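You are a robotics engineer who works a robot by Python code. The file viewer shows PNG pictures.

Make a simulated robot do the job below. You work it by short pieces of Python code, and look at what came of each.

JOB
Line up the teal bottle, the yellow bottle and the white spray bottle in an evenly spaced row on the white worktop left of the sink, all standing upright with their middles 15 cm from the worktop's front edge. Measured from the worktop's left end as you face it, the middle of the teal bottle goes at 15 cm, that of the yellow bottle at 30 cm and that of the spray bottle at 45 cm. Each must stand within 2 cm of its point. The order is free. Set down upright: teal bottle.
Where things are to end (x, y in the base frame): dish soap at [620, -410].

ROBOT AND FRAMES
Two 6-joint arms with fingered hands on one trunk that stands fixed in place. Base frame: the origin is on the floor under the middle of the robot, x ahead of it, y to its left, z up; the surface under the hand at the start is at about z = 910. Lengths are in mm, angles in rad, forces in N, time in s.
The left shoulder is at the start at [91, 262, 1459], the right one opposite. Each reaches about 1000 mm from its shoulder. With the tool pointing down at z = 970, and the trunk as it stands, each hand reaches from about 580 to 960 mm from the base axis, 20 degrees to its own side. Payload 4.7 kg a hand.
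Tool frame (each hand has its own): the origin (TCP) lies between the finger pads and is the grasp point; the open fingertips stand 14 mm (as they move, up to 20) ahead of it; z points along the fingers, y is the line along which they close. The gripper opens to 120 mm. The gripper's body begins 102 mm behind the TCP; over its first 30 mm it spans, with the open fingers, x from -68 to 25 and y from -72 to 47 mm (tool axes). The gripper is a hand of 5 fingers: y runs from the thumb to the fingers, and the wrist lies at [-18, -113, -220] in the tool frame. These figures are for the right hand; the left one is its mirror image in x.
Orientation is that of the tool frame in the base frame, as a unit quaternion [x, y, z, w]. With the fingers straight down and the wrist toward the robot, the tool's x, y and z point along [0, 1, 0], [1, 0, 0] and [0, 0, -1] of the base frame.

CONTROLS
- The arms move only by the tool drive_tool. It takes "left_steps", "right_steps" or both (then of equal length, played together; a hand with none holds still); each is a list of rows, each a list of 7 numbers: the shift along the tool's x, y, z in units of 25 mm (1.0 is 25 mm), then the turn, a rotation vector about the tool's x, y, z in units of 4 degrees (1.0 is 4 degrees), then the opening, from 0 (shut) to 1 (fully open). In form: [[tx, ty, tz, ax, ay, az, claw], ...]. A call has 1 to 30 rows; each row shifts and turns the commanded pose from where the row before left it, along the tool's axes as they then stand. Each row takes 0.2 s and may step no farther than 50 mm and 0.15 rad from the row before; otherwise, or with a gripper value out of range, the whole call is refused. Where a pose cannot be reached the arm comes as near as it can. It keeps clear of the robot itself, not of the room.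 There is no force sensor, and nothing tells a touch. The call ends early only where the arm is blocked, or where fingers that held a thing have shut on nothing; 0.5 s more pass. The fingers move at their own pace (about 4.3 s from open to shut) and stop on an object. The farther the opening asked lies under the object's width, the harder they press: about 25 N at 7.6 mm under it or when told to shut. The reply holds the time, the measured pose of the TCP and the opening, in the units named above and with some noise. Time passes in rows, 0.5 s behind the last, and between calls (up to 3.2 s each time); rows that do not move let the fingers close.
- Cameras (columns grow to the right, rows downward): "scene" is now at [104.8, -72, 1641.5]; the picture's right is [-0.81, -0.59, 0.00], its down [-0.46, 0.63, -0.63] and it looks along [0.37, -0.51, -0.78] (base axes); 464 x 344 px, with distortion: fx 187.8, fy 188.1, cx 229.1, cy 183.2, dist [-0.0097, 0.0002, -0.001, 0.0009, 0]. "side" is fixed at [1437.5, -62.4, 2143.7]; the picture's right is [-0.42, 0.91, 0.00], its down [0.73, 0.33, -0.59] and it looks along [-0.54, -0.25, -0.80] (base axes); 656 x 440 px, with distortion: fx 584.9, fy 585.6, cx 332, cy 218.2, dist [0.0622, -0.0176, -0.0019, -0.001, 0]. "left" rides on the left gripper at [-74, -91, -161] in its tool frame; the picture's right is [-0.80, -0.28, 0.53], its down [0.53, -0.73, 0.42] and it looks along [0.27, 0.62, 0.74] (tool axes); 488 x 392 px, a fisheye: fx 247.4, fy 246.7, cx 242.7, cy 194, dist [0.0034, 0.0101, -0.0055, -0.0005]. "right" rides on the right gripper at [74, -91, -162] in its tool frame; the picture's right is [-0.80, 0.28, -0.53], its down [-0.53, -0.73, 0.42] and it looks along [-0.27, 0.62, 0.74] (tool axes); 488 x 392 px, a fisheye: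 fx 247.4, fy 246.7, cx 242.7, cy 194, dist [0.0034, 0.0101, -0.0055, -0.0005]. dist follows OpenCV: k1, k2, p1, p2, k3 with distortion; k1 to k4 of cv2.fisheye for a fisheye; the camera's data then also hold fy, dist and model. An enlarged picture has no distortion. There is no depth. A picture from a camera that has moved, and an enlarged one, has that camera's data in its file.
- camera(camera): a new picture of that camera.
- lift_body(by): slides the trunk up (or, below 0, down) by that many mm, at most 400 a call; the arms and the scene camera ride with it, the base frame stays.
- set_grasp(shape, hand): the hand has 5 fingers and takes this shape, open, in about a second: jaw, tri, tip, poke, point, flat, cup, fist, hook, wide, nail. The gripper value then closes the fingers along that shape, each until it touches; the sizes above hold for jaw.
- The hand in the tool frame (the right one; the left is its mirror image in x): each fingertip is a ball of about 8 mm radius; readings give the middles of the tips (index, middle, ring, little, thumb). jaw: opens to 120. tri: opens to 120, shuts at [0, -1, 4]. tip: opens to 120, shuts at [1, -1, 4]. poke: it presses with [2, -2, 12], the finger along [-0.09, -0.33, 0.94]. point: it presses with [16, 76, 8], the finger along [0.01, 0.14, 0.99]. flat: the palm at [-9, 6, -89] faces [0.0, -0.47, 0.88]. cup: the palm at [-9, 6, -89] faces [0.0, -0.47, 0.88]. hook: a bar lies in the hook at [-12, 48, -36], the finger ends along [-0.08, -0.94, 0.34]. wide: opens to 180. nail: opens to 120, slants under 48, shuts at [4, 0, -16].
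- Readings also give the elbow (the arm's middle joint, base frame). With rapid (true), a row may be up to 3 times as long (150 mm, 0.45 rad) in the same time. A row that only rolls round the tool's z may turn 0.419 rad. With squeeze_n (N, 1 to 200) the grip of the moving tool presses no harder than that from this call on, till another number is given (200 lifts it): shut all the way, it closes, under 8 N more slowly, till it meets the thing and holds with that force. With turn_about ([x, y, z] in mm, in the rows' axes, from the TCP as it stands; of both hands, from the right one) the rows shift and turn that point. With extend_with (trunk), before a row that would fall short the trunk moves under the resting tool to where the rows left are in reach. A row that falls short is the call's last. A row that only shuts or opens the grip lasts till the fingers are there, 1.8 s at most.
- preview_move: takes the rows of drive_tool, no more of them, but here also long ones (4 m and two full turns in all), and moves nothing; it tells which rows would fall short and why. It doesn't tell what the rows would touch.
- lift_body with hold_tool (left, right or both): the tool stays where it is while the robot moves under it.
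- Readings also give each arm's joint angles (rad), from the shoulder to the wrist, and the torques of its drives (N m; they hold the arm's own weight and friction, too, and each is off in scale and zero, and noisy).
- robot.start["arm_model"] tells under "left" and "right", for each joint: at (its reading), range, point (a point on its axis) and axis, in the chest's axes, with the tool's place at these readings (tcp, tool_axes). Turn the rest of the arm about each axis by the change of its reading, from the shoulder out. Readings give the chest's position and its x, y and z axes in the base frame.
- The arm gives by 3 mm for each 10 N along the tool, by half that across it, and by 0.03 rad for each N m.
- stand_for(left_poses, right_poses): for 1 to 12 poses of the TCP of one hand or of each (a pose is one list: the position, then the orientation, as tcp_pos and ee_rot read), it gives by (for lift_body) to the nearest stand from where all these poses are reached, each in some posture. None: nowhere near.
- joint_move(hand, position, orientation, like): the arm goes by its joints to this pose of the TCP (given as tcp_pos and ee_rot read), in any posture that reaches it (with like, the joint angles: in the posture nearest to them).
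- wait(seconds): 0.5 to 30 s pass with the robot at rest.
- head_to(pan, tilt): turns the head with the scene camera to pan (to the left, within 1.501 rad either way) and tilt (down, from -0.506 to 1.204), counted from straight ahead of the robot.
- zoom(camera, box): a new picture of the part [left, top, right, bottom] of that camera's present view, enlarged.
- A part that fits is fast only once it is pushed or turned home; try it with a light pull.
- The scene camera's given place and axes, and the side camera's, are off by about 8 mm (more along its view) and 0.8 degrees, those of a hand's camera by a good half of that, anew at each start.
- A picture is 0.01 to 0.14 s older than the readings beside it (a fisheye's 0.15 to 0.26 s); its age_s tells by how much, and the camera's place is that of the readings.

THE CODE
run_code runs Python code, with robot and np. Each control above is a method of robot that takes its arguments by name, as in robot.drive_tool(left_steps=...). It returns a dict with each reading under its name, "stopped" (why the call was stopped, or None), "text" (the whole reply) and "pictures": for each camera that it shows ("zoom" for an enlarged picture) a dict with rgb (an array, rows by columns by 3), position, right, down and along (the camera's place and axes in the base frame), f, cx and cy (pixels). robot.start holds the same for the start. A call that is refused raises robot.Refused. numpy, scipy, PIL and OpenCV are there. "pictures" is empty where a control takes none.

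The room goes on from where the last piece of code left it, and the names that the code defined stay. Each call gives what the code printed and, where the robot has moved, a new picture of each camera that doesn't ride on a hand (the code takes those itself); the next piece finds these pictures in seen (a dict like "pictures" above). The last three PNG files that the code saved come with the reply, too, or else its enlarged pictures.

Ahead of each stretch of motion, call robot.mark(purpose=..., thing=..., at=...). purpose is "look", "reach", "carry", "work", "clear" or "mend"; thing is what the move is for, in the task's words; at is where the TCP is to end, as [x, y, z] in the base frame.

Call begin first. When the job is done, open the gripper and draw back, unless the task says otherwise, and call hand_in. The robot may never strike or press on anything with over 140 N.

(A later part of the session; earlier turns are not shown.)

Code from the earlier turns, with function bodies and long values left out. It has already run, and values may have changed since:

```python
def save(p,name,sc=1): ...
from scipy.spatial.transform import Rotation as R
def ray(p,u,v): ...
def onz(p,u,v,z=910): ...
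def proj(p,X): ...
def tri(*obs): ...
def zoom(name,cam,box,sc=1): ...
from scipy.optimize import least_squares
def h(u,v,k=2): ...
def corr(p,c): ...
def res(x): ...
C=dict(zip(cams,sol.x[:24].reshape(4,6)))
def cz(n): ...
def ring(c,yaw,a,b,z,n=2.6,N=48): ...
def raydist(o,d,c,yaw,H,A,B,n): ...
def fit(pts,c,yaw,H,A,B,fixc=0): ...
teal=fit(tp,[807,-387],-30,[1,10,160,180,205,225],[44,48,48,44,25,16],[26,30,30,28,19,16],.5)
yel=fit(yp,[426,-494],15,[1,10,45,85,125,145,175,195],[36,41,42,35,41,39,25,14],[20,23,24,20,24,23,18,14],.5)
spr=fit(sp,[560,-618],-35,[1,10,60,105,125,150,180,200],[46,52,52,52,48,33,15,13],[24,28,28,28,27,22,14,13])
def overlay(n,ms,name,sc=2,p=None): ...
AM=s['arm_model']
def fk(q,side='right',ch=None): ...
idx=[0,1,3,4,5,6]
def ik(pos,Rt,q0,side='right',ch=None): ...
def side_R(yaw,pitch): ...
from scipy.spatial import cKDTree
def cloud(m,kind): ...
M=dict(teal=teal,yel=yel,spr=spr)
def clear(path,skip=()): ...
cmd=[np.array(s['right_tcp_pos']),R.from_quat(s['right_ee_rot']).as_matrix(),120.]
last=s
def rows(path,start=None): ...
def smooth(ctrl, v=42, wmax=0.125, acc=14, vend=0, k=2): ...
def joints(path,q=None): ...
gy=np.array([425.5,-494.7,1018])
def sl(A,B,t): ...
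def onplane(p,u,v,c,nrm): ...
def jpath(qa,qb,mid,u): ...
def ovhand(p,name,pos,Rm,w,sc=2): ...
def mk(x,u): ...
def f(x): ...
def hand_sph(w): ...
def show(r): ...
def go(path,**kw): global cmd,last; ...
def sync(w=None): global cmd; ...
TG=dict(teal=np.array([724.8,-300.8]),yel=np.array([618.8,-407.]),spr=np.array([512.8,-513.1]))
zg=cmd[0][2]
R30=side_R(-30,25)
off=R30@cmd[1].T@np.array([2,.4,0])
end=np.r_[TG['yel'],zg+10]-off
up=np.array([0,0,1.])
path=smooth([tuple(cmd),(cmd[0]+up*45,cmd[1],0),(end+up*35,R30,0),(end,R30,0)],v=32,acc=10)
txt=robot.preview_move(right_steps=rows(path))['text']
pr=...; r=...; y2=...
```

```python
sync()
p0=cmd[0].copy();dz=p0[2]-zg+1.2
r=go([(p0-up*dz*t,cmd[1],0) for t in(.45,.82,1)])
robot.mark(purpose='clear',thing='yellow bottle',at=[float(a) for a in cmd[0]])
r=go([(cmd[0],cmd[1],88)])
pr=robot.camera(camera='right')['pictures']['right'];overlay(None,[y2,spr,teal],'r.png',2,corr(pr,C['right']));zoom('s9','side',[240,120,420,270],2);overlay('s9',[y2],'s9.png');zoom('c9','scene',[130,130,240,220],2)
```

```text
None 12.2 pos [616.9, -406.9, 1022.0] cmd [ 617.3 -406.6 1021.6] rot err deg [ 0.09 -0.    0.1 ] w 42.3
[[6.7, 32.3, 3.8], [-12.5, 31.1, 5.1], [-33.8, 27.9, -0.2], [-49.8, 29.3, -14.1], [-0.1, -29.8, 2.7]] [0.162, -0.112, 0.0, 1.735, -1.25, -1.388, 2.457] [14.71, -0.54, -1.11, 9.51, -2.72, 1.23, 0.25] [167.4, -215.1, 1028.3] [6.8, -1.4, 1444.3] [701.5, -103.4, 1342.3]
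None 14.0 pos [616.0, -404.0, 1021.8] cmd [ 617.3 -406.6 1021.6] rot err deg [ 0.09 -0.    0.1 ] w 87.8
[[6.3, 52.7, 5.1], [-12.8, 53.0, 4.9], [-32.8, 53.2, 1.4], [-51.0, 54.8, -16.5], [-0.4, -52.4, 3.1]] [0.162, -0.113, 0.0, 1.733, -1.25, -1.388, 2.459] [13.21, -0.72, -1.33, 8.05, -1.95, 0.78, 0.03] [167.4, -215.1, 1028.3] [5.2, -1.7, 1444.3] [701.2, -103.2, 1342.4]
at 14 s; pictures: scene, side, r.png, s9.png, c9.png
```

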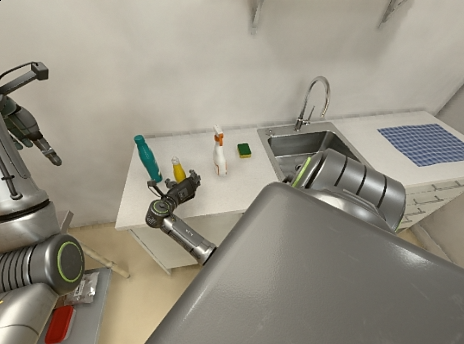

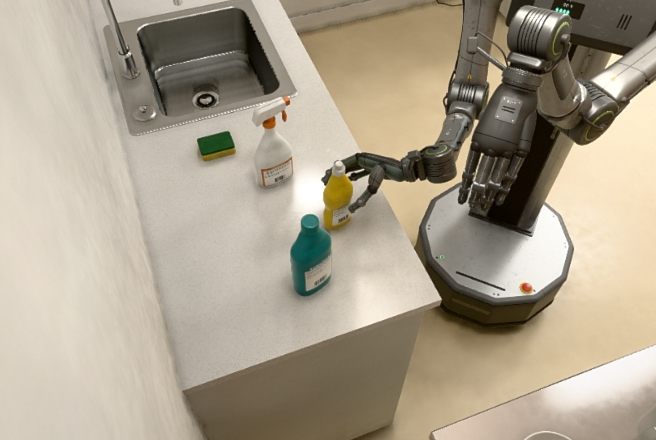

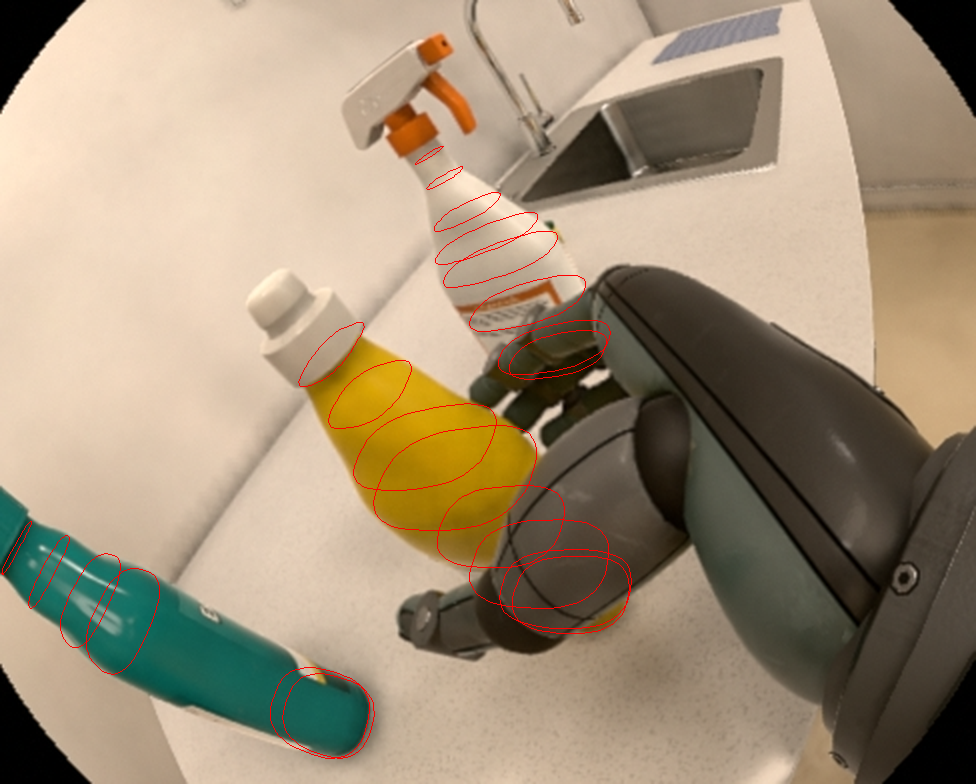

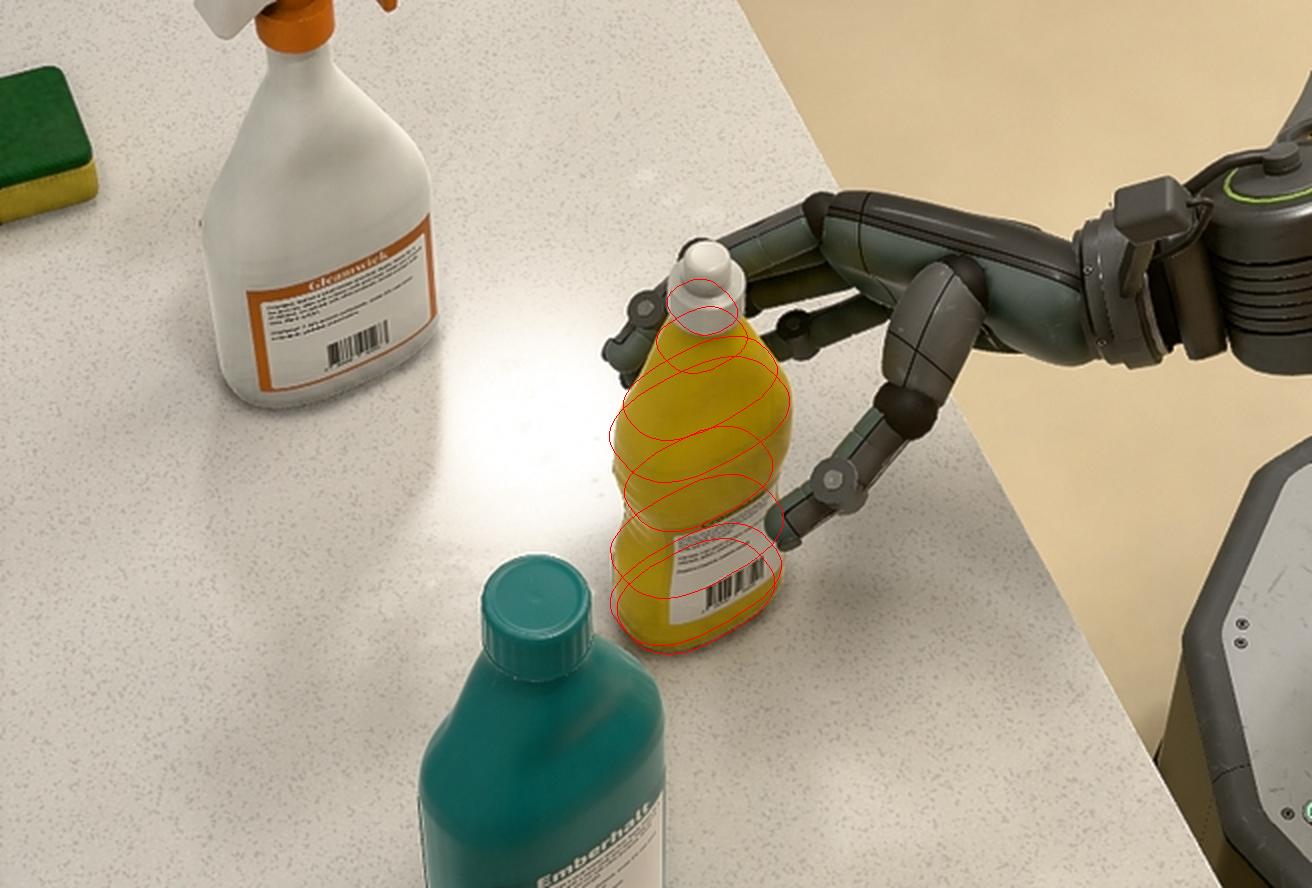

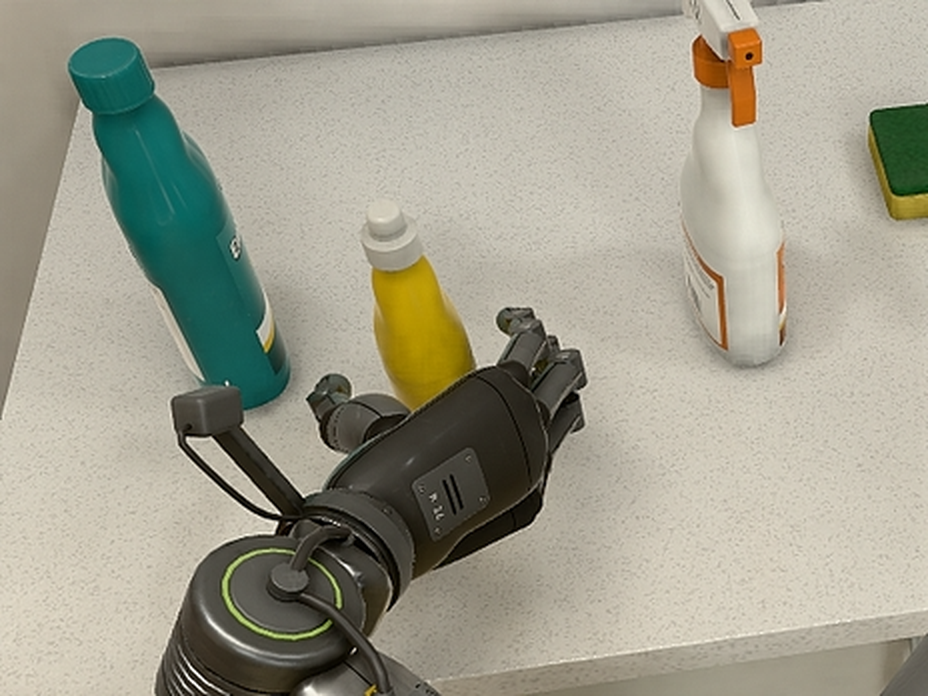

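```python
print(tri((cz('s9'),*h(707,253)),(cz('c9'),*h(382,211))))
y2['c']=np.array([618.,-406.]);M['yel']=y2
def left_sph():
    Rl=R.from_quat(last['left_ee_rot']).as_matrix();S=hand_sph(120).copy();S[:,0]*=-1
    W=S[:,:3]@Rl.T+last['left_tcp_pos'];L=list(np.c_[W,S[:,3]])
    wr=np.array(last['left_tcp_pos'])+Rl@[18,-113,-220];el=np.array(last['left_elbow']);sh=np.array([91,262,1459.])
    for t in np.linspace(0,1,6): L.append(np.r_[el*(1-t)+wr*t,75-25*t]);L.append(np.r_[el*(1-t)+sh*t,75])
    return np.array(L)
def plan(goal,Rg,w0,w1,via,want=28,nfev=40,wmid=None):
    TR={k:cKDTree(cloud(m,k)) for k,m in M.items()};L=left_sph()
    qa=np.array(last['right_joint angles']);ch=np.array(last['chest position']);ch=ch+cmd[0]-fk(qa,ch=ch)[0]
    qa,_=ik(cmd[0],cmd[1],qa,ch=ch);qb,e=ik(goal,Rg,qa,ch=ch);print('goal err',e)
    lin=np.array([ik(np.array(p,float),Rm,qa,ch=ch)[0] for p,Rm in via]);u=np.linspace(0,1,36);rg=np.array(AM['right']['range'])[idx]
    wm=wmid or max(w0,w1)
    def mk(x,u):
        mid=lin.copy();mid[:,idx]+=x.reshape(-1,6);Q=jpath(qa,qb,mid,u)
        return Q,[fk(q,ch=ch)[:2]+(float(np.interp(t,[0,.12,.9,1],[w0,wm,wm,w1])),) for q,t in zip(Q,u)]
    def cl(p,Rm,w):
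        S=hand_sph(w);W=S[:,:3]@Rm.T+p
        return np.array([(TR[k].query(W)[0]-S[:,3]).min() for k in TR]+[(np.linalg.norm(W[-2:,None]-L[None,:,:3],axis=2)-L[:,3]-S[-2:,3:]).min()-45])
    c0=cl(cmd[0],cmd[1],w0);c1=cl(goal,Rg,w1)
    def f(x):
        Q,path=mk(x,u);r=[]
        for p,Rm,w in path:
            need=np.minimum(want,np.minimum(c0+np.linalg.norm(p-cmd[0])*.2,c1+np.linalg.norm(p-goal)*.2))
            r+=list(np.maximum(0,need-cl(p,Rm,w))*4)
        Pp=np.array([p for p,_,_ in path]);Rr=R.from_matrix([a for _,a,_ in path])
        return np.r_[r,np.diff(Pp,axis=0).ravel()*.7,np.diff(Pp,2,axis=0).ravel()*3,(Rr[:-1].inv()*Rr[1:]).as_rotvec().ravel()*400,np.diff(Q,axis=0).ravel()*100,np.maximum(0,np.maximum(Q[:,idx]-rg[:,1],rg[:,0]-Q[:,idx])+.12).ravel()*500]
    so=least_squares(f,np.zeros(lin.shape[0]*6),max_nfev=nfev)
    uu=np.linspace(0,1,300);Q,path=mk(so.x,uu);Pp=np.array([p for p,_,_ in path]);Rr=R.from_matrix([a for _,a,_ in path])
    v=27;acc=9
    dl=np.maximum(np.linalg.norm(np.diff(Pp,axis=0),axis=1),(Rr[:-1].inv()*Rr[1:]).magnitude()*v/.1)+1e-6
    Lc=np.r_[0,np.cumsum(dl)];Lm=(Lc[1:]+Lc[:-1])/2;sp=np.minimum(v,np.minimum(np.sqrt(2*acc*Lm),np.sqrt(2*acc*.6*(Lc[-1]-Lm))))
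    T=np.r_[0,np.cumsum(dl/sp)];N=min(30,int(np.ceil(T[-1])))
    Q,path=mk(so.x,np.interp(np.arange(1,N+1)/N*T[-1],T,uu));print('len',Lc[-1],'cost',so.cost)
    for q,(p,Rm,w) in zip(Q,path):print(p.round(),round(w),np.degrees([np.arctan2(Rm[1,2],Rm[0,2]),-np.arcsin(Rm[2,2]),np.arcsin(Rm[2,1])]).round(),q.round(2),cl(p,Rm,w).round())
    return path
sync()
Rt=side_R(-25.5,25);gt=np.array([808.,-387.,1045])
path=plan(gt,Rt,88,96,[([570,-378,1045],R30),([540,-350,1070],side_R(-25,25)),([580,-270,1080],side_R(-12,25)),([680,-300,1075],side_R(-20,25)),([760,-364,1055],Rt)],wmid=98)
print(robot.preview_move(right_steps=rows(path))['text'])
```

```text
(array([ 617.076, -405.73 , 1135.018]), [0.8, 0.8])
goal err 6.641724326443269e-13
len 392.9698830365603 cost 3088.983389024589
[ 613. -402. 1026.] 89 [-30.  25.  -0.] [ 0.16 -0.12  0.    1.76 -1.24 -1.4   2.43] [112.  16. 127. 148.]
[ 604. -397. 1036.] 92 [-29.  26.  -1.] [ 0.15 -0.14  0.    1.81 -1.23 -1.41  2.38] [120.  19. 129. 135.]
[ 593. -388. 1052.] 98 [-29.  28.  -2.] [ 0.14 -0.17  0.    1.89 -1.22 -1.44  2.3 ] [133.  23. 135. 115.]
[ 582. -375. 1071.] 98 [-27.  30.  -4.] [ 0.15 -0.21  0.    1.98 -1.21 -1.48  2.21] [147.  27. 150.  90.]
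[ 579. -357. 1089.] 98 [-26.  32.  -6.] [ 0.18 -0.25  0.    2.03 -1.2  -1.54  2.12] [158.  29. 164.  65.]
[ 586. -335. 1099.] 98 [-23.  34.  -9.] [ 0.23 -0.28  0.    2.05 -1.18 -1.61  2.08] [164.  28. 184.  45.]
[ 601. -315. 1104.] 98 [-21.  36. -10.] [ 0.28 -0.29  0.    2.02 -1.17 -1.65  2.07] [163.  27. 205.  31.]
[ 623. -302. 1102.] 98 [-21.  36. -11.] [ 0.32 -0.29  0.    1.94 -1.18 -1.66  2.12] [152.  27. 222.  27.]
[ 647. -298. 1094.] 98 [-22.  34.  -9.] [ 0.36 -0.27  0.    1.84 -1.18 -1.63  2.2 ] [128.  29. 233.  37.]
[ 671. -300. 1083.] 98 [-24.  33.  -8.] [ 0.39 -0.24  0.    1.73 -1.19 -1.6   2.29] [105.  33. 241.  46.]
[ 693. -306. 1072.] 98 [-25.  31.  -7.] [ 0.42 -0.21  0.    1.63 -1.19 -1.57  2.37] [ 81.  35. 247.  57.]
[ 715. -315. 1062.] 98 [-26.  29.  -6.] [ 0.45 -0.17  0.    1.52 -1.18 -1.55  2.45] [ 59.  33. 245.  71.]
[ 735. -328. 1054.] 98 [-27.  28.  -5.] [ 0.49 -0.13  0.    1.43 -1.17 -1.53  2.52] [ 38.  30. 241.  83.]
[ 755. -344. 1049.] 98 [-28.  27.  -4.] [ 0.53 -0.08  0.    1.34 -1.15 -1.51  2.58] [ 21.  27. 236.  94.]
[ 773. -359. 1047.] 98 [-28.  26.  -3.] [ 0.56 -0.05  0.    1.27 -1.13 -1.48  2.61] [ 13.  26. 230. 106.]
[ 787. -371. 1046.] 97 [-27.  26.  -2.] [ 0.58 -0.02  0.    1.21 -1.12 -1.45  2.63] [ 13.  30. 226. 115.]
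[ 798. -380. 1045.] 96 [-26.  25.  -1.] [ 0.59  0.    0.    1.18 -1.12 -1.41  2.63] [ 14.  36. 223. 123.]
[ 805. -385. 1045.] 96 [-26.  25.  -0.] [ 0.6   0.02  0.    1.16 -1.12 -1.39  2.63] [  9.  42. 221. 127.]
[ 808. -387. 1045.] 96 [-26.  25.  -0.] [ 0.6   0.02  0.    1.15 -1.12 -1.38  2.63] [  7.  44. 221. 129.]
right hand would fall short: row 3, 4, 5, 6, 7, 8 (row 3: the arm would meet the robot's body; short by 7.0 mm and 0.017 rad; another posture of the arm reaches the last pose; with extend_with the robot looks for a place from which the rows are in reach)
right fingertips at the last pose, as now bent (base frame): [[792.0, -439.0, 1050.0], [785.0, -436.0, 1032.0], [774.0, -431.0, 1016.0], [752.0, -423.0, 1006.0], [834.0, -342.0, 1045.0]]
at 14 s; pictures: scene, side
```

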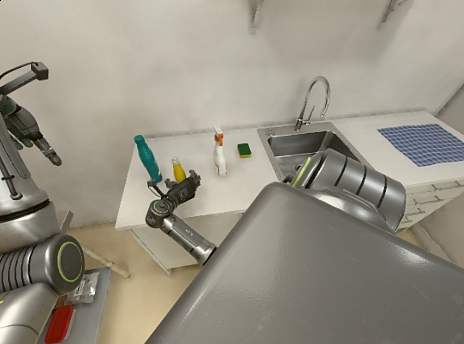

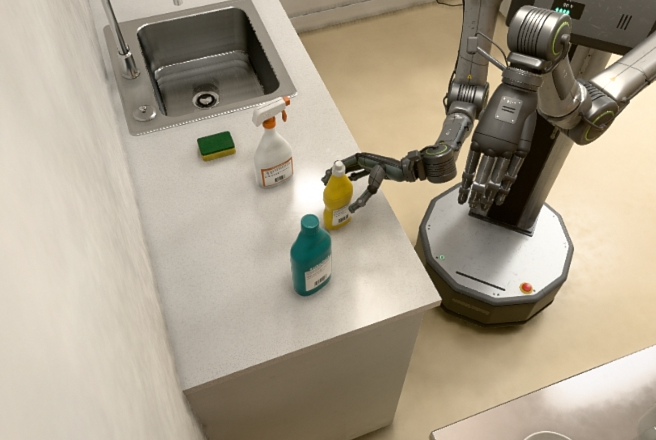

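```python
def plan(goal,Rg,w0,w1,via,want=28,nfev=40,wmid=None):
    TR={k:cKDTree(cloud(m,k)) for k,m in M.items()};L=left_sph()
    qa=np.array(last['right_joint angles']);ch=np.array(last['chest position']);ch=ch+cmd[0]-fk(qa,ch=ch)[0]
    qa,_=ik(cmd[0],cmd[1],qa,ch=ch);qb,e=ik(goal,Rg,qa,ch=ch);print('goal err',e)
    lin=np.array([ik(np.array(p,float),Rm,qa,ch=ch)[0] for p,Rm in via]);u=np.linspace(0,1,36);rg=np.array(AM['right']['range'])[idx]
    wm=wmid or max(w0,w1)
    def mk(x,u):
        mid=lin.copy();mid[:,idx]+=x.reshape(-1,6);Q=jpath(qa,qb,mid,u)
        return Q,[fk(q,ch=ch)[:2]+(float(np.interp(t,[0,.12,.9,1],[w0,wm,wm,w1])),) for q,t in zip(Q,u)]
    def cl(p,Rm,w):
        S=hand_sph(w);W=S[:,:3]@Rm.T+p
        return np.array([(TR[k].query(W)[0]-S[:,3]).min() for k in TR]+[(np.linalg.norm(W[-2:,None]-L[None,:,:3],axis=2)-L[:,3]-S[-2:,3:]).min()-45])
    c0=cl(cmd[0],cmd[1],w0);c1=cl(goal,Rg,w1)
    def f(x):
        Q,path=mk(x,u);r=[]
        for p,Rm,w in path:
            need=np.minimum(want,np.minimum(c0+np.linalg.norm(p-cmd[0])*.22,c1+np.linalg.norm(p-goal)*.22))
            r+=list(np.maximum(0,need-cl(p,Rm,w))*5)
        Pp=np.array([p for p,_,_ in path]);Rr=R.from_matrix([a for _,a,_ in path])
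        body=np.maximum(0,np.interp(Q[:,0],[-.2,.15,.4],[0,-.11,-.24])-Q[:,1])*1500
        return np.r_[r,body,np.diff(Pp,axis=0).ravel()*.7,np.diff(Pp,2,axis=0).ravel()*3,(Rr[:-1].inv()*Rr[1:]).as_rotvec().ravel()*300,np.diff(Q,axis=0).ravel()*100,np.maximum(0,np.maximum(Q[:,idx]-rg[:,1],rg[:,0]-Q[:,idx])+.12).ravel()*500]
    so=least_squares(f,np.zeros(lin.shape[0]*6),max_nfev=nfev)
    uu=np.linspace(0,1,300);Q,path=mk(so.x,uu);Pp=np.array([p for p,_,_ in path]);Rr=R.from_matrix([a for _,a,_ in path])
    v=27;acc=9
    dl=np.maximum(np.linalg.norm(np.diff(Pp,axis=0),axis=1),(Rr[:-1].inv()*Rr[1:]).magnitude()*v/.1)+1e-6
    Lc=np.r_[0,np.cumsum(dl)];Lm=(Lc[1:]+Lc[:-1])/2;sp=np.minimum(v,np.minimum(np.sqrt(2*acc*Lm),np.sqrt(2*acc*.6*(Lc[-1]-Lm))))
    T=np.r_[0,np.cumsum(dl/sp)];N=min(30,int(np.ceil(T[-1])))
    Q,path=mk(so.x,np.interp(np.arange(1,N+1)/N*T[-1],T,uu));print('len',Lc[-1],'cost',so.cost)
    for q,(p,Rm,w) in zip(Q,path):print(p.round(),round(w),np.degrees([np.arctan2(Rm[1,2],Rm[0,2]),-np.arcsin(Rm[2,2]),np.arcsin(Rm[2,1])]).round(),q.round(2),cl(p,Rm,w).round())
    return path
Rt=side_R(-25.5,22);gt=np.array([806.,-386.3,1045])
S=hand_sph(96);dd=cKDTree(cloud(teal,'teal')).query(S[:,:3]@Rt.T+gt)[0]-S[:,3];print(S[np.argsort(dd)[:5]],np.sort(dd)[:5])
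path=plan(gt,Rt,88,98,[([575,-385,1045],side_R(-22,25)),([550,-370,1070],side_R(-10,25)),([590,-300,1085],side_R(-3,28)),([680,-310,1075],side_R(-15,25)),([760,-364,1055],Rt)],wmid=102)
print(robot.preview_move(right_steps=rows(path))['text'])
print(robot.preview_move(right_steps=rows([path[-1],(gt+up*30,Rt,100),(np.r_[TG['teal'],1075],side_R(-28,22),100),(np.r_[TG['teal'],1043],side_R(-28,22),100)]))['text'])
```

```text
[[  3.    -46.28  -45.     15.   ]
 [  2.4   -48.224 -35.6    12.4  ]
 [  1.8   -50.168 -26.2    11.8  ]
 [  3.4   -43.024 -57.     16.   ]
 [  3.    -46.28  -45.     13.   ]] [ 8.07   9.455  9.932  9.932 10.07 ]
goal err 6.298351831413609e-13
len 486.530508456266 cost 4316.453815235211
[ 615. -404. 1028.] 89 [-30.  25.  -0.] [ 0.16 -0.11  0.    1.76 -1.24 -1.4   2.43] [110.  15. 127. 149.]
[ 611. -403. 1042.] 92 [-29.  26.  -1.] [ 0.16 -0.12  0.    1.81 -1.22 -1.42  2.39] [113.  19. 126. 138.]
[ 607. -401. 1065.] 97 [-28.  26.  -2.] [ 0.17 -0.12  0.    1.88 -1.19 -1.45  2.32] [117.  24. 128. 123.]
[ 602. -398. 1091.] 102 [-27.  26.  -4.] [ 0.19 -0.13  0.    1.96 -1.17 -1.49  2.24] [124.  31. 127. 107.]
[ 598. -393. 1116.] 102 [-26.  26.  -5.] [ 0.2  -0.14  0.    2.04 -1.15 -1.52  2.17] [137.  36. 127.  92.]
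[ 594. -386. 1141.] 102 [-24.  26.  -7.] [ 0.23 -0.15  0.    2.11 -1.13 -1.56  2.1 ] [152.  34. 132.  79.]
[ 592. -374. 1165.] 102 [-21.  26. -10.] [ 0.26 -0.16  0.    2.18 -1.1  -1.6   2.03] [170.  31. 142.  63.]
[ 596. -357. 1184.] 102 [-16.  25. -13.] [ 0.29 -0.18  0.    2.23 -1.06 -1.63  1.98] [181.  28. 158.  50.]
[ 608. -337. 1196.] 102 [-12.  24. -16.] [ 0.32 -0.2   0.    2.25 -1.01 -1.64  1.97] [184.  28. 178.  39.]
[ 628. -321. 1197.] 102 [-10.  24. -18.] [ 0.35 -0.21  0.    2.2  -0.98 -1.63  2.01] [164.  27. 197.  30.]
[ 651. -314. 1186.] 102 [-10.  24. -18.] [ 0.38 -0.2   0.    2.11 -0.98 -1.61  2.08] [140.  28. 211.  27.]
[ 672. -312. 1171.] 102 [-12.  24. -17.] [ 0.4  -0.19  0.    2.01 -1.   -1.59  2.16] [116.  28. 222.  31.]
[ 692. -313. 1153.] 102 [-14.  24. -16.] [ 0.42 -0.17  0.    1.9  -1.02 -1.57  2.25] [ 93.  28. 231.  31.]
[ 709. -317. 1134.] 102 [-17.  24. -15.] [ 0.44 -0.16  0.    1.79 -1.05 -1.55  2.34] [ 72.  30. 237.  28.]
[ 726. -324. 1114.] 102 [-20.  24. -14.] [ 0.47 -0.13  0.    1.67 -1.08 -1.54  2.44] [ 52.  38. 241.  35.]
[ 741. -334. 1095.] 102 [-23.  23. -12.] [ 0.5  -0.11  0.    1.54 -1.11 -1.53  2.54] [ 36.  35. 242.  51.]
[ 757. -347. 1078.] 102 [-26.  23.  -9.] [ 0.53 -0.08  0.    1.41 -1.14 -1.51  2.63] [ 23.  29. 237.  73.]
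[ 772. -361. 1065.] 101 [-28.  22.  -7.] [ 0.55 -0.05  0.    1.3  -1.16 -1.48  2.69] [ 17.  26. 231.  97.]
[ 786. -372. 1056.] 100 [-28.  21.  -4.] [ 0.57 -0.02  0.    1.22 -1.16 -1.43  2.71] [ 15.  29. 226. 115.]
[ 796. -380. 1050.] 99 [-27.  22.  -2.] [ 0.58 -0.    0.    1.18 -1.17 -1.39  2.7 ] [ 15.  36. 222. 125.]
[ 803. -384. 1047.] 98 [-26.  22.  -1.] [ 0.59  0.01  0.    1.15 -1.17 -1.36  2.7 ] [ 10.  41. 220. 130.]
[ 806. -386. 1045.] 98 [-26.  22.  -0.] [ 0.59  0.01  0.    1.14 -1.17 -1.35  2.69] [  8.  43. 219. 133.]
right hand would fall short: row 7, 8, 9, 10 (row 7: the arm would meet the robot's body; short by 23.0 mm and 0.052 rad; another posture of the arm reaches the last pose; with extend_with the robot looks for a place from which the rows are in reach)
right fingertips at the last pose, as now bent (base frame): [[790.0, -439.0, 1050.0], [783.0, -435.0, 1032.0], [773.0, -431.0, 1015.0], [752.0, -423.0, 1004.0], [831.0, -341.0, 1045.0]]
right hand would fall short: row 3, 4 (row 3: the arm would meet the robot's body; short by 18.0 mm and 0.0 rad; no clear posture reaches the last pose from here; it does with the tool turned by [-0.087, 0.052, -0.244] rad about the base axes; with extend_with the robot looks for a place from which the rows are in reach)
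right fingertips at the last pose, as now bent (base frame): [[707.0, -353.0, 1048.0], [700.0, -349.0, 1030.0], [690.0, -344.0, 1013.0], [669.0, -335.0, 1002.0], [752.0, -257.0, 1043.0]]
at 14 s; pictures: scene, side
```

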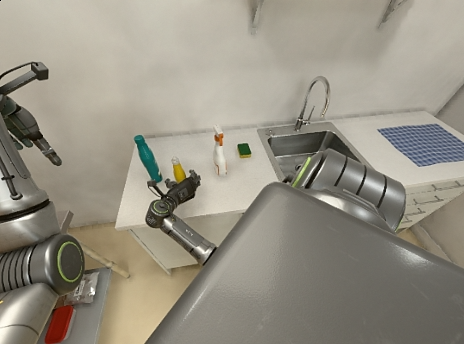

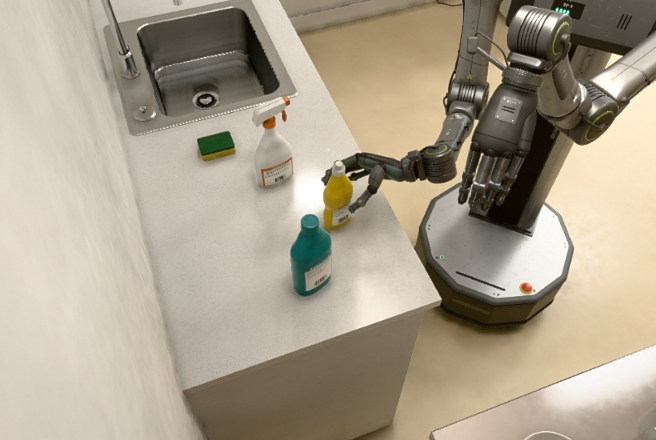

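```python
ch=np.array(last['chest position']);ch=ch+cmd[0]-fk(last['right_joint angles'],ch=ch)[0]
def ok(path):
    t=robot.preview_move(right_steps=rows(path))['text'].split('\n')[0];return 'every row' in t,t
for q4 in(1.4,1.8,2.1):
  for a in(-.2,0,.15,.25,.35,.45,.55):
    lo,hi=-.4,.1
    for it in range(6):
        m=(lo+hi)/2;p,Rm,_=fk([a,m,0,q4,-1.2,-1.4,2.4],ch=ch)
        if ok([(p,Rm,90)])[0]: hi=m
        else: lo=m
    print(q4,a,round(hi,3),fk([a,hi,0,q4,-1.2,-1.4,2.4],ch=ch)[2][[3,5]].round().tolist())
for pitch in(22,30,38):
  for yaw in(-25,-20,-15,-10,-5):
    Rm=side_R(yaw,pitch);g=np.r_[TG['teal'],1045];q=ik(g,Rm,last['right_joint angles'],ch=ch)[0]
    S=hand_sph(90);print(pitch,yaw,q.round(2),ok([(g,Rm,90)])[0],round((cKDTree(cloud(y2,'yel')).query(S[:,:3]@Rm.T+g)[0]-S[:,3]).min()))
```

```text
1.4 -0.2 -0.127 [[25.0, -212.0, 1020.0], [318.0, -219.0, 875.0]]
1.4 0 -0.158 [[107.0, -200.0, 1020.0], [423.0, -186.0, 934.0]]
1.4 0.15 -0.15 [[167.0, -200.0, 1029.0], [491.0, -173.0, 988.0]]
1.4 0.25 -0.142 [[207.0, -200.0, 1039.0], [532.0, -164.0, 1029.0]]
1.4 0.35 -0.142 [[245.0, -196.0, 1053.0], [569.0, -150.0, 1075.0]]
1.4 0.45 -0.15 [[281.0, -187.0, 1072.0], [599.0, -131.0, 1124.0]]
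1.4 0.55 -0.15 [[315.0, -180.0, 1093.0], [625.0, -115.0, 1176.0]]
1.8 -0.2 -0.15 [[25.0, -203.0, 1021.0], [352.0, -228.0, 1001.0]]
1.8 0 -0.166 [[107.0, -196.0, 1021.0], [432.0, -203.0, 1063.0]]
1.8 0.15 -0.158 [[167.0, -197.0, 1029.0], [483.0, -189.0, 1117.0]]
1.8 0.25 -0.142 [[207.0, -200.0, 1039.0], [512.0, -183.0, 1157.0]]
1.8 0.35 -0.142 [[245.0, -196.0, 1053.0], [537.0, -169.0, 1200.0]]
1.8 0.45 -0.15 [[281.0, -187.0, 1072.0], [557.0, -153.0, 1245.0]]
1.8 0.55 -0.142 [[316.0, -184.0, 1093.0], [572.0, -141.0, 1292.0]]
2.1 -0.2 -0.158 [[26.0, -199.0, 1022.0], [342.0, -239.0, 1098.0]]
2.1 0 -0.166 [[107.0, -196.0, 1021.0], [405.0, -219.0, 1155.0]]
2.1 0.15 -0.158 [[167.0, -197.0, 1029.0], [443.0, -206.0, 1205.0]]
2.1 0.25 -0.142 [[207.0, -200.0, 1039.0], [465.0, -199.0, 1241.0]]
2.1 0.35 -0.127 [[246.0, -202.0, 1053.0], [483.0, -192.0, 1279.0]]
2.1 0.45 -0.119 [[283.0, -200.0, 1070.0], [497.0, -181.0, 1318.0]]
2.1 0.55 -0.088 [[321.0, -206.0, 1091.0], [508.0, -178.0, 1358.0]]
22 -25 [ 0.41 -0.21  0.    1.41 -1.37 -1.37  2.59] False 48
22 -20 [ 0.36 -0.2   0.    1.48 -1.33 -1.27  2.52] False 42
22 -15 [ 0.32 -0.19  0.    1.54 -1.28 -1.18  2.45] False 36
22 -10 [ 0.28 -0.18  0.    1.6  -1.21 -1.1   2.37] False 30
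22 -5 [ 0.25 -0.16  0.    1.65 -1.12 -1.03  2.29] False 26
30 -25 [ 0.45 -0.19  0.    1.45 -1.25 -1.47  2.43] False 48
30 -20 [ 0.4  -0.19  0.    1.52 -1.21 -1.38  2.35] False 41
30 -15 [ 0.36 -0.18  0.    1.58 -1.16 -1.31  2.27] False 35
30 -10 [ 0.32 -0.16  0.    1.63 -1.09 -1.23  2.2 ] False 29
30 -5 [ 0.29 -0.14  0.    1.68 -1.01 -1.17  2.12] False 24
38 -25 [ 0.49 -0.16  0.    1.46 -1.14 -1.58  2.29] False 48
38 -20 [ 0.45 -0.16  0.    1.53 -1.11 -1.51  2.21] False 42
38 -15 [ 0.41 -0.15  0.    1.59 -1.06 -1.44  2.13] False 35
38 -10 [ 0.38 -0.14  0.    1.65 -1.   -1.38  2.06] True 29
38 -5 [ 0.35 -0.12  0.    1.69 -0.92 -1.32  1.98] True 23
at 14 s; pictures: scene, side
```

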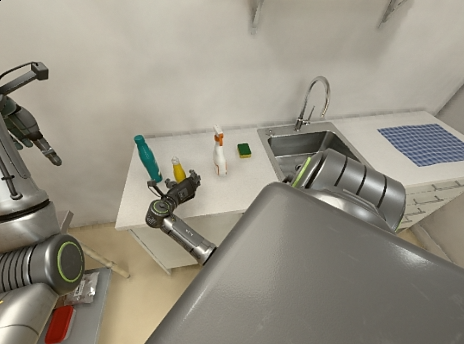

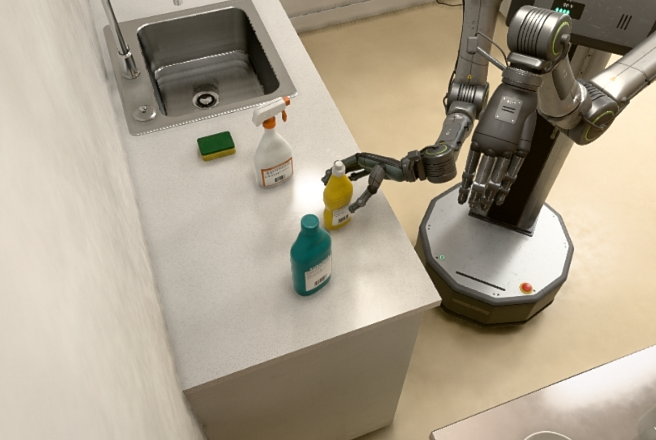

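```python
for pitch in(42,46,50):
  Rm=side_R(-25,pitch);g=np.array([807,-386.7,1054]);S=hand_sph(98);dd=cKDTree(cloud(teal,'teal')).query(S[:,:3]@Rm.T+g)[0]-S[:,3];print(pitch,S[np.argsort(dd)[:3]].round().tolist(),np.sort(dd)[:3],ok([(g,Rm,90)])[0])
  for yaw in(-25,-18,-12):
    Rm=side_R(yaw,pitch);g=np.r_[TG['teal'],1052];q=ik(g,Rm,last['right_joint angles'],ch=ch)[0];L=left_sph()
    S=hand_sph(95);W=S[:,:3]@Rm.T+g;print(pitch,yaw,q.round(2),ok([(g,Rm,90),(g+up*30,Rm,90)])[0],round((cKDTree(cloud(y2,'yel')).query(W)[0]-S[:,3]).min()),'left',(np.linalg.norm(W[:,None]-L[None,:,:3],axis=2)-L[:,3]-S[:,3:]).min().round())
```

```text
42 [[3.0, -47.0, -45.0, 15.0], [3.0, -43.0, -57.0, 16.0], [2.0, -49.0, -36.0, 12.0]] [7.543 8.724 9.298] True
42 -25 [ 0.53 -0.15  0.    1.48 -1.09 -1.66  2.22] True 48 left 92.0
42 -18 [ 0.47 -0.14  0.    1.57 -1.04 -1.56  2.11] True 39 left 99.0
42 -12 [ 0.43 -0.13  0.    1.63 -0.98 -1.49  2.01] True 31 left 107.0
46 [[3.0, -47.0, -45.0, 15.0], [3.0, -43.0, -57.0, 16.0], [2.0, -49.0, -36.0, 12.0]] [7.384 7.975 9.223] True
46 -25 [ 0.55 -0.13  0.    1.47 -1.04 -1.72  2.17] True 49 left 80.0
46 -18 [ 0.5  -0.13  0.    1.56 -1.   -1.63  2.06] True 40 left 86.0
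46 -12 [ 0.46 -0.12  0.    1.63 -0.94 -1.56  1.96] True 33 left 94.0
50 [[3.0, -47.0, -45.0, 15.0], [3.0, -43.0, -57.0, 16.0], [3.0, -47.0, -45.0, 13.0]] [7.18  7.733 9.18 ] True
50 -25 [ 0.58 -0.11  0.    1.46 -0.99 -1.78  2.12] True 49 left 70.0
50 -18 [ 0.53 -0.11  0.    1.54 -0.95 -1.7   2.01] True 42 left 75.0
50 -12 [ 0.49 -0.1   0.    1.61 -0.9  -1.64  1.92] True 34 left 82.0
at 14 s; pictures: scene, side
```

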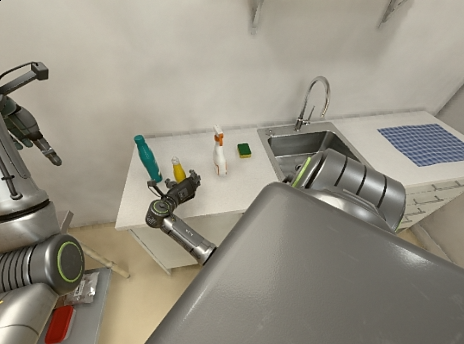

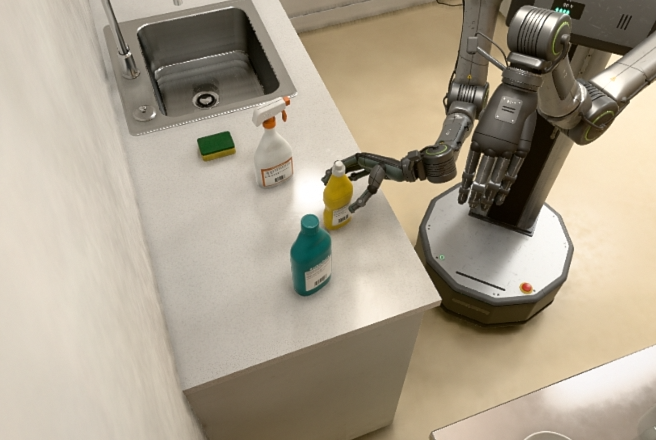

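```python
def plan(goal,Rg,w0,w1,via,want=28,nfev=40,wmid=None,start=None,q2min=-.125):
    st=start or cmd
    TR={k:cKDTree(cloud(m,k)) for k,m in M.items()};L=left_sph()
    qa=np.array(last['right_joint angles']);ch=np.array(last['chest position']);ch=ch+cmd[0]-fk(qa,ch=ch)[0]
    qa,_=ik(st[0],st[1],qa,ch=ch);qb,e=ik(goal,Rg,qa,ch=ch);print('goal err',e)
    lin=np.array([ik(np.array(p,float),Rm,qa,ch=ch)[0] for p,Rm in via]);u=np.linspace(0,1,40);rg=np.array(AM['right']['range'])[idx]
    wm=wmid or max(w0,w1)
    def mk(x,u):
        mid=lin.copy();mid[:,idx]+=x.reshape(-1,6);Q=jpath(qa,qb,mid,u)
        return Q,[fk(q,ch=ch)[:2]+(float(np.interp(t,[0,.12,.9,1],[w0,wm,wm,w1])),) for q,t in zip(Q,u)]
    def cl(p,Rm,w):
        S=hand_sph(w);W=S[:,:3]@Rm.T+p
        return np.array([(TR[k].query(W)[0]-S[:,3]).min() for k in TR]+[(np.linalg.norm(W[-2:,None]-L[None,:,:3],axis=2)-L[:,3]-S[-2:,3:]).min()-25])
    c0=cl(st[0],st[1],w0);c1=cl(goal,Rg,w1)
    def f(x):
        Q,path=mk(x,u);r=[]
        for p,Rm,w in path:
            need=np.minimum(want,np.minimum(c0+np.linalg.norm(p-st[0])*.22,c1+np.linalg.norm(p-goal)*.22))
            r+=list(np.maximum(0,need-cl(p,Rm,w))*5)
        Pp=np.array([p for p,_,_ in path]);Rr=R.from_matrix([a for _,a,_ in path])
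        body=np.maximum(0,q2min-Q[:,1])*3000
        return np.r_[r,body,np.diff(Pp,axis=0).ravel()*.7,np.diff(Pp,2,axis=0).ravel()*3,(Rr[:-1].inv()*Rr[1:]).as_rotvec().ravel()*300,np.diff(Q,axis=0).ravel()*100,np.maximum(0,np.maximum(Q[:,idx]-rg[:,1],rg[:,0]-Q[:,idx])+.1).ravel()*1000]
    so=least_squares(f,np.zeros(lin.shape[0]*6),max_nfev=nfev)
    uu=np.linspace(0,1,300);Q,path=mk(so.x,uu);Pp=np.array([p for p,_,_ in path]);Rr=R.from_matrix([a for _,a,_ in path])
    v=30;acc=9
    dl=np.maximum(np.linalg.norm(np.diff(Pp,axis=0),axis=1),(Rr[:-1].inv()*Rr[1:]).magnitude()*v/.1)+1e-6
    Lc=np.r_[0,np.cumsum(dl)];Lm=(Lc[1:]+Lc[:-1])/2;sp=np.minimum(v,np.minimum(np.sqrt(2*acc*Lm),np.sqrt(2*acc*.6*(Lc[-1]-Lm))))
    T=np.r_[0,np.cumsum(dl/sp)];N=min(30,int(np.ceil(T[-1])))
    Q,path=mk(so.x,np.interp(np.arange(1,N+1)/N*T[-1],T,uu));print('len',Lc[-1],'cost',so.cost)
    for q,(p,Rm,w) in zip(Q,path):print(p.round(),round(w),np.degrees([np.arctan2(Rm[1,2],Rm[0,2]),-np.arcsin(Rm[2,2]),np.arcsin(Rm[2,1])]).round(),q.round(2),cl(p,Rm,w).round())
    return path
Rt=side_R(-25.2,46);gt=np.array([807.5,-386.8,1053])
pathT=plan(gt,Rt,88,98,[([600,-398,1070],side_R(-27,30)),([590,-395,1160],side_R(-20,38)),([650,-350,1185],side_R(-15,44)),([730,-350,1150],side_R(-22,46)),([780,-374,1095],Rt)],wmid=102)
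print(ok(pathT))
```

```text
goal err 4.472904428524486e-13
len 390.60101478430335 cost 1907.2837545790076
[ 617. -404. 1027.] 90 [-30.  25.   0.] [ 0.17 -0.11  0.    1.75 -1.24 -1.4   2.43] [108.  15. 127. 170.]
[ 618. -405. 1041.] 93 [-30.  26.   1.] [ 0.18 -0.11  0.    1.78 -1.23 -1.43  2.37] [106.  19. 126. 161.]
[ 620. -406. 1062.] 99 [-30.  28.   1.] [ 0.21 -0.1   0.    1.83 -1.2  -1.47  2.27] [103.  23. 126. 150.]
[ 623. -407. 1090.] 102 [-29.  30.   2.] [ 0.25 -0.08  0.    1.89 -1.16 -1.53  2.15] [102.  30. 125. 137.]
[ 629. -408. 1118.] 102 [-29.  32.   3.] [ 0.3  -0.05  0.    1.94 -1.13 -1.6   2.03] [105.  30. 125. 120.]
[ 638. -410. 1145.] 102 [-29.  34.   4.] [ 0.36 -0.02  0.    1.96 -1.1  -1.68  1.93] [106.  31. 126.  98.]
[ 654. -411. 1168.] 102 [-29.  36.   5.] [ 0.44  0.02  0.    1.94 -1.07 -1.75  1.87] [103.  30. 130.  76.]
[ 678. -411. 1183.] 102 [-28.  38.   5.] [ 0.51  0.06  0.    1.89 -1.03 -1.8   1.85] [ 82.  28. 140.  56.]
[ 705. -406. 1185.] 102 [-26.  40.   4.] [ 0.57  0.08  0.    1.81 -0.96 -1.82  1.87] [ 61.  29. 155.  44.]
[ 731. -399. 1177.] 102 [-23.  41.   2.] [ 0.61  0.1   0.    1.73 -0.89 -1.81  1.91] [ 43.  31. 173.  38.]
[ 754. -392. 1162.] 102 [-21.  43.   1.] [ 0.64  0.1   0.    1.64 -0.84 -1.79  1.96] [ 31.  28. 190.  38.]
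[ 771. -387. 1140.] 102 [-21.  44.   0.] [ 0.66  0.1   0.    1.54 -0.82 -1.76  2.03] [ 28.  30. 203.  43.]
[ 784. -384. 1115.] 102 [-22.  45.   0.] [ 0.67  0.09  0.    1.43 -0.82 -1.73  2.1 ] [ 22.  40. 213.  55.]
[ 792. -384. 1094.] 102 [-24.  45.   0.] [ 0.69  0.09  0.    1.35 -0.82 -1.7   2.16] [ 18.  46. 220.  69.]
[ 799. -384. 1077.] 100 [-24.  46.   0.] [ 0.7   0.09  0.    1.27 -0.82 -1.67  2.21] [ 15.  45. 222.  83.]
[ 803. -385. 1064.] 99 [-25.  46.   0.] [ 0.71  0.09  0.    1.22 -0.81 -1.65  2.25] [ 11.  45. 222.  89.]
[ 806. -386. 1057.] 98 [-25.  46.   0.] [ 0.71  0.09  0.    1.18 -0.81 -1.64  2.27] [  8.  46. 223.  93.]
[ 808. -387. 1053.] 98 [-25.  46.  -0.] [ 0.72  0.09  0.    1.17 -0.81 -1.63  2.28] [  7.  46. 223.  95.]
(True, 'every row is in reach')
at 14 s; pictures: scene, side
```

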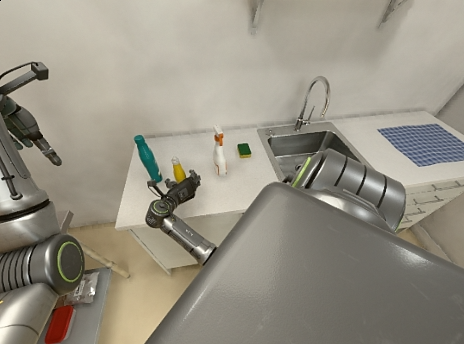

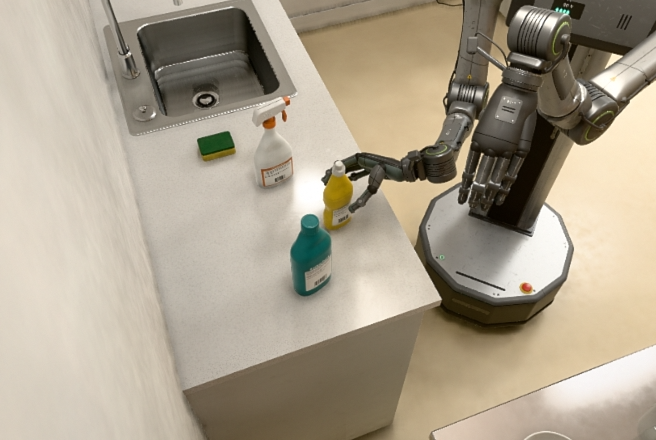

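```python
t2=dict(teal);t2['c']=TG['teal'];t2['yaw']=-20;M['teal']=t2
Rtp=side_R(-20,46);gtp=np.r_[TG['teal'],1052]
Rs=side_R(-34.8,30);gs=np.array([558.,-617.2,1004])
pathS=plan(gs,Rs,98,96,[([710,-296,1100],Rtp),([680,-300,1190],side_R(-15,46)),([600,-420,1220],side_R(-20,42)),([480,-520,1150],side_R(-30,35)),([460,-549,1060],Rs),([520,-591,1020],Rs)],wmid=102,start=(gtp,Rtp,98),q2min=-.135,nfev=25)
print(ok([(gtp,Rtp,98)]+pathS[:29]))
M['teal']=teal
```

```text
goal err 1.570040385260442e-12
len 582.4217670834603 cost 3794.695377164879
[ 722. -301. 1058.] 98 [-19.  46.  -1.] [ 0.51 -0.13  0.    1.57 -1.   -1.66  2.07] [  7.  41. 254.  55.]
[ 716. -300. 1071.] 99 [-16.  45.  -2.] [ 0.49 -0.13  0.    1.64 -0.98 -1.67  2.02] [ 11.  40. 252.  46.]
[ 707. -300. 1093.] 100 [-13.  44.  -3.] [ 0.48 -0.13  0.    1.73 -0.96 -1.69  1.96] [ 16.  39. 247.  36.]
[ 695. -301. 1119.] 101 [-11.  43.  -5.] [ 0.48 -0.13  0.    1.83 -0.96 -1.72  1.9 ] [ 24.  35. 237.  29.]
[ 683. -303. 1146.] 102 [-11.  43.  -5.] [ 0.49 -0.14  0.    1.91 -0.96 -1.76  1.84] [ 31.  32. 231.  28.]
[ 669. -307. 1171.] 102 [-11.  42.  -6.] [ 0.5  -0.13  0.    1.99 -0.98 -1.82  1.78] [ 37.  30. 224.  34.]
[ 650. -317. 1190.] 102 [-12.  41.  -6.] [ 0.5  -0.13  0.    2.07 -1.   -1.87  1.74] [ 52.  27. 210.  34.]
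[ 628. -335. 1197.] 102 [-14.  40.  -6.] [ 0.48 -0.11  0.    2.14 -1.02 -1.89  1.71] [ 64.  28. 188.  44.]
[ 608. -356. 1192.] 102 [-16.  39.  -6.] [ 0.43 -0.08  0.    2.19 -1.02 -1.9   1.72] [ 74.  33. 163.  62.]
[ 591. -377. 1183.] 102 [-18.  38.  -6.] [ 0.38 -0.05  0.    2.23 -1.   -1.89  1.75] [ 88.  42. 137.  83.]
[ 574. -398. 1171.] 102 [-20.  38.  -5.] [ 0.33 -0.01  0.    2.26 -0.98 -1.88  1.78] [105.  54. 113. 104.]
[ 559. -419. 1158.] 102 [-21.  37.  -5.] [ 0.27  0.03  0.    2.27 -0.95 -1.87  1.83] [126.  36.  90. 124.]
[ 544. -440. 1144.] 102 [-23.  37.  -4.] [ 0.21  0.07  0.    2.28 -0.92 -1.86  1.88] [141.  28.  67. 146.]
[ 531. -462. 1129.] 102 [-25.  36.  -4.] [ 0.16  0.12  0.    2.28 -0.89 -1.84  1.95] [158.  34.  45. 169.]
[ 521. -484. 1113.] 102 [-27.  35.  -3.] [ 0.11  0.17  0.    2.25 -0.85 -1.82  2.02] [176.  49.  31. 192.]
[ 513. -508. 1098.] 102 [-29.  35.  -2.] [ 0.07  0.22  0.    2.22 -0.82 -1.8   2.11] [193.  64.  29. 215.]
[ 510. -532. 1081.] 102 [-31.  34.  -1.] [ 0.04  0.27  0.    2.17 -0.79 -1.77  2.19] [211.  80.  29. 239.]
[ 512. -555. 1064.] 102 [-33.  33.  -1.] [ 0.02  0.31  0.    2.1  -0.77 -1.73  2.28] [228.  93.  34. 264.]
[ 520. -577. 1047.] 102 [-34.  32.  -0.] [ 0.02  0.35  0.    2.01 -0.75 -1.68  2.36] [223. 104.  25. 289.]
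[ 531. -593. 1032.] 101 [-34.  31.   0.] [ 0.02  0.37  0.    1.93 -0.74 -1.63  2.42] [212. 101.  21. 309.]
[ 541. -604. 1021.] 99 [-35.  31.   0.] [ 0.04  0.38  0.    1.87 -0.74 -1.59  2.47] [203.  93.  19. 324.]
[ 550. -611. 1012.] 97 [-35.  30.   0.] [ 0.05  0.39  0.    1.82 -0.74 -1.56  2.5 ] [197.  87.  16. 333.]
[ 555. -615. 1006.] 96 [-35.  30.   0.] [ 0.06  0.39  0.    1.78 -0.73 -1.54  2.52] [193.  83.  12. 337.]
[ 558. -617. 1004.] 96 [-35.  30.  -0.] [ 0.06  0.39  0.    1.77 -0.73 -1.53  2.53] [191.  80.  10. 338.]
(True, 'every row is in reach')
at 14 s; pictures: scene, side
```

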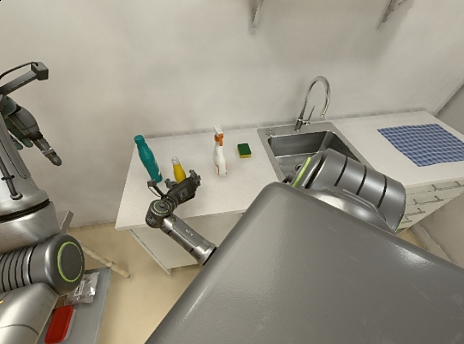

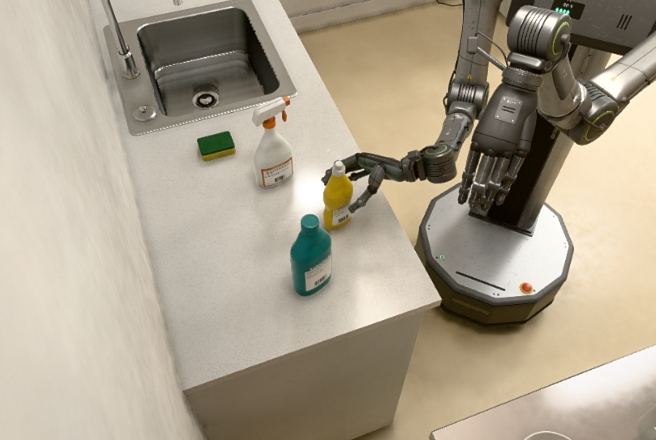

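```python
robot.mark(purpose='reach',thing='teal bottle',at=[float(a) for a in gt])
r=go(pathT)
def look(ms,box=[250,130,450,320],cbox=[110,120,240,230]):
    pr=robot.camera(camera='right')['pictures']['right'];overlay(None,ms,'r.png',2,corr(pr,C['right']))
    zoom('s9','side',box);overlay('s9',ms,'s9.png');zoom('c9','scene',cbox,2)
look([y2,teal,spr])
```

```text
None 18.2 pos [807.9, -384.6, 1054.0] cmd [ 807.5 -386.8 1053. ] rot err deg [-0.3   0.03  0.04] w 98.4
[[6.2, 57.0, 4.0], [-13.1, 58.3, 5.2], [-32.2, 59.6, 0.3], [-51.3, 58.8, -17.7], [0.3, -58.4, 3.0]] [0.716, 0.084, 0.0, 1.175, -0.817, -1.63, 2.283] [25.48, 6.17, -1.15, 8.05, -1.75, 0.44, 0.03] [380.1, -265.5, 1143.9] [7.6, -1.9, 1444.1] [701.3, -103.2, 1342.4]
at 18 s; pictures: scene, side, r.png, s9.png, c9.png
```

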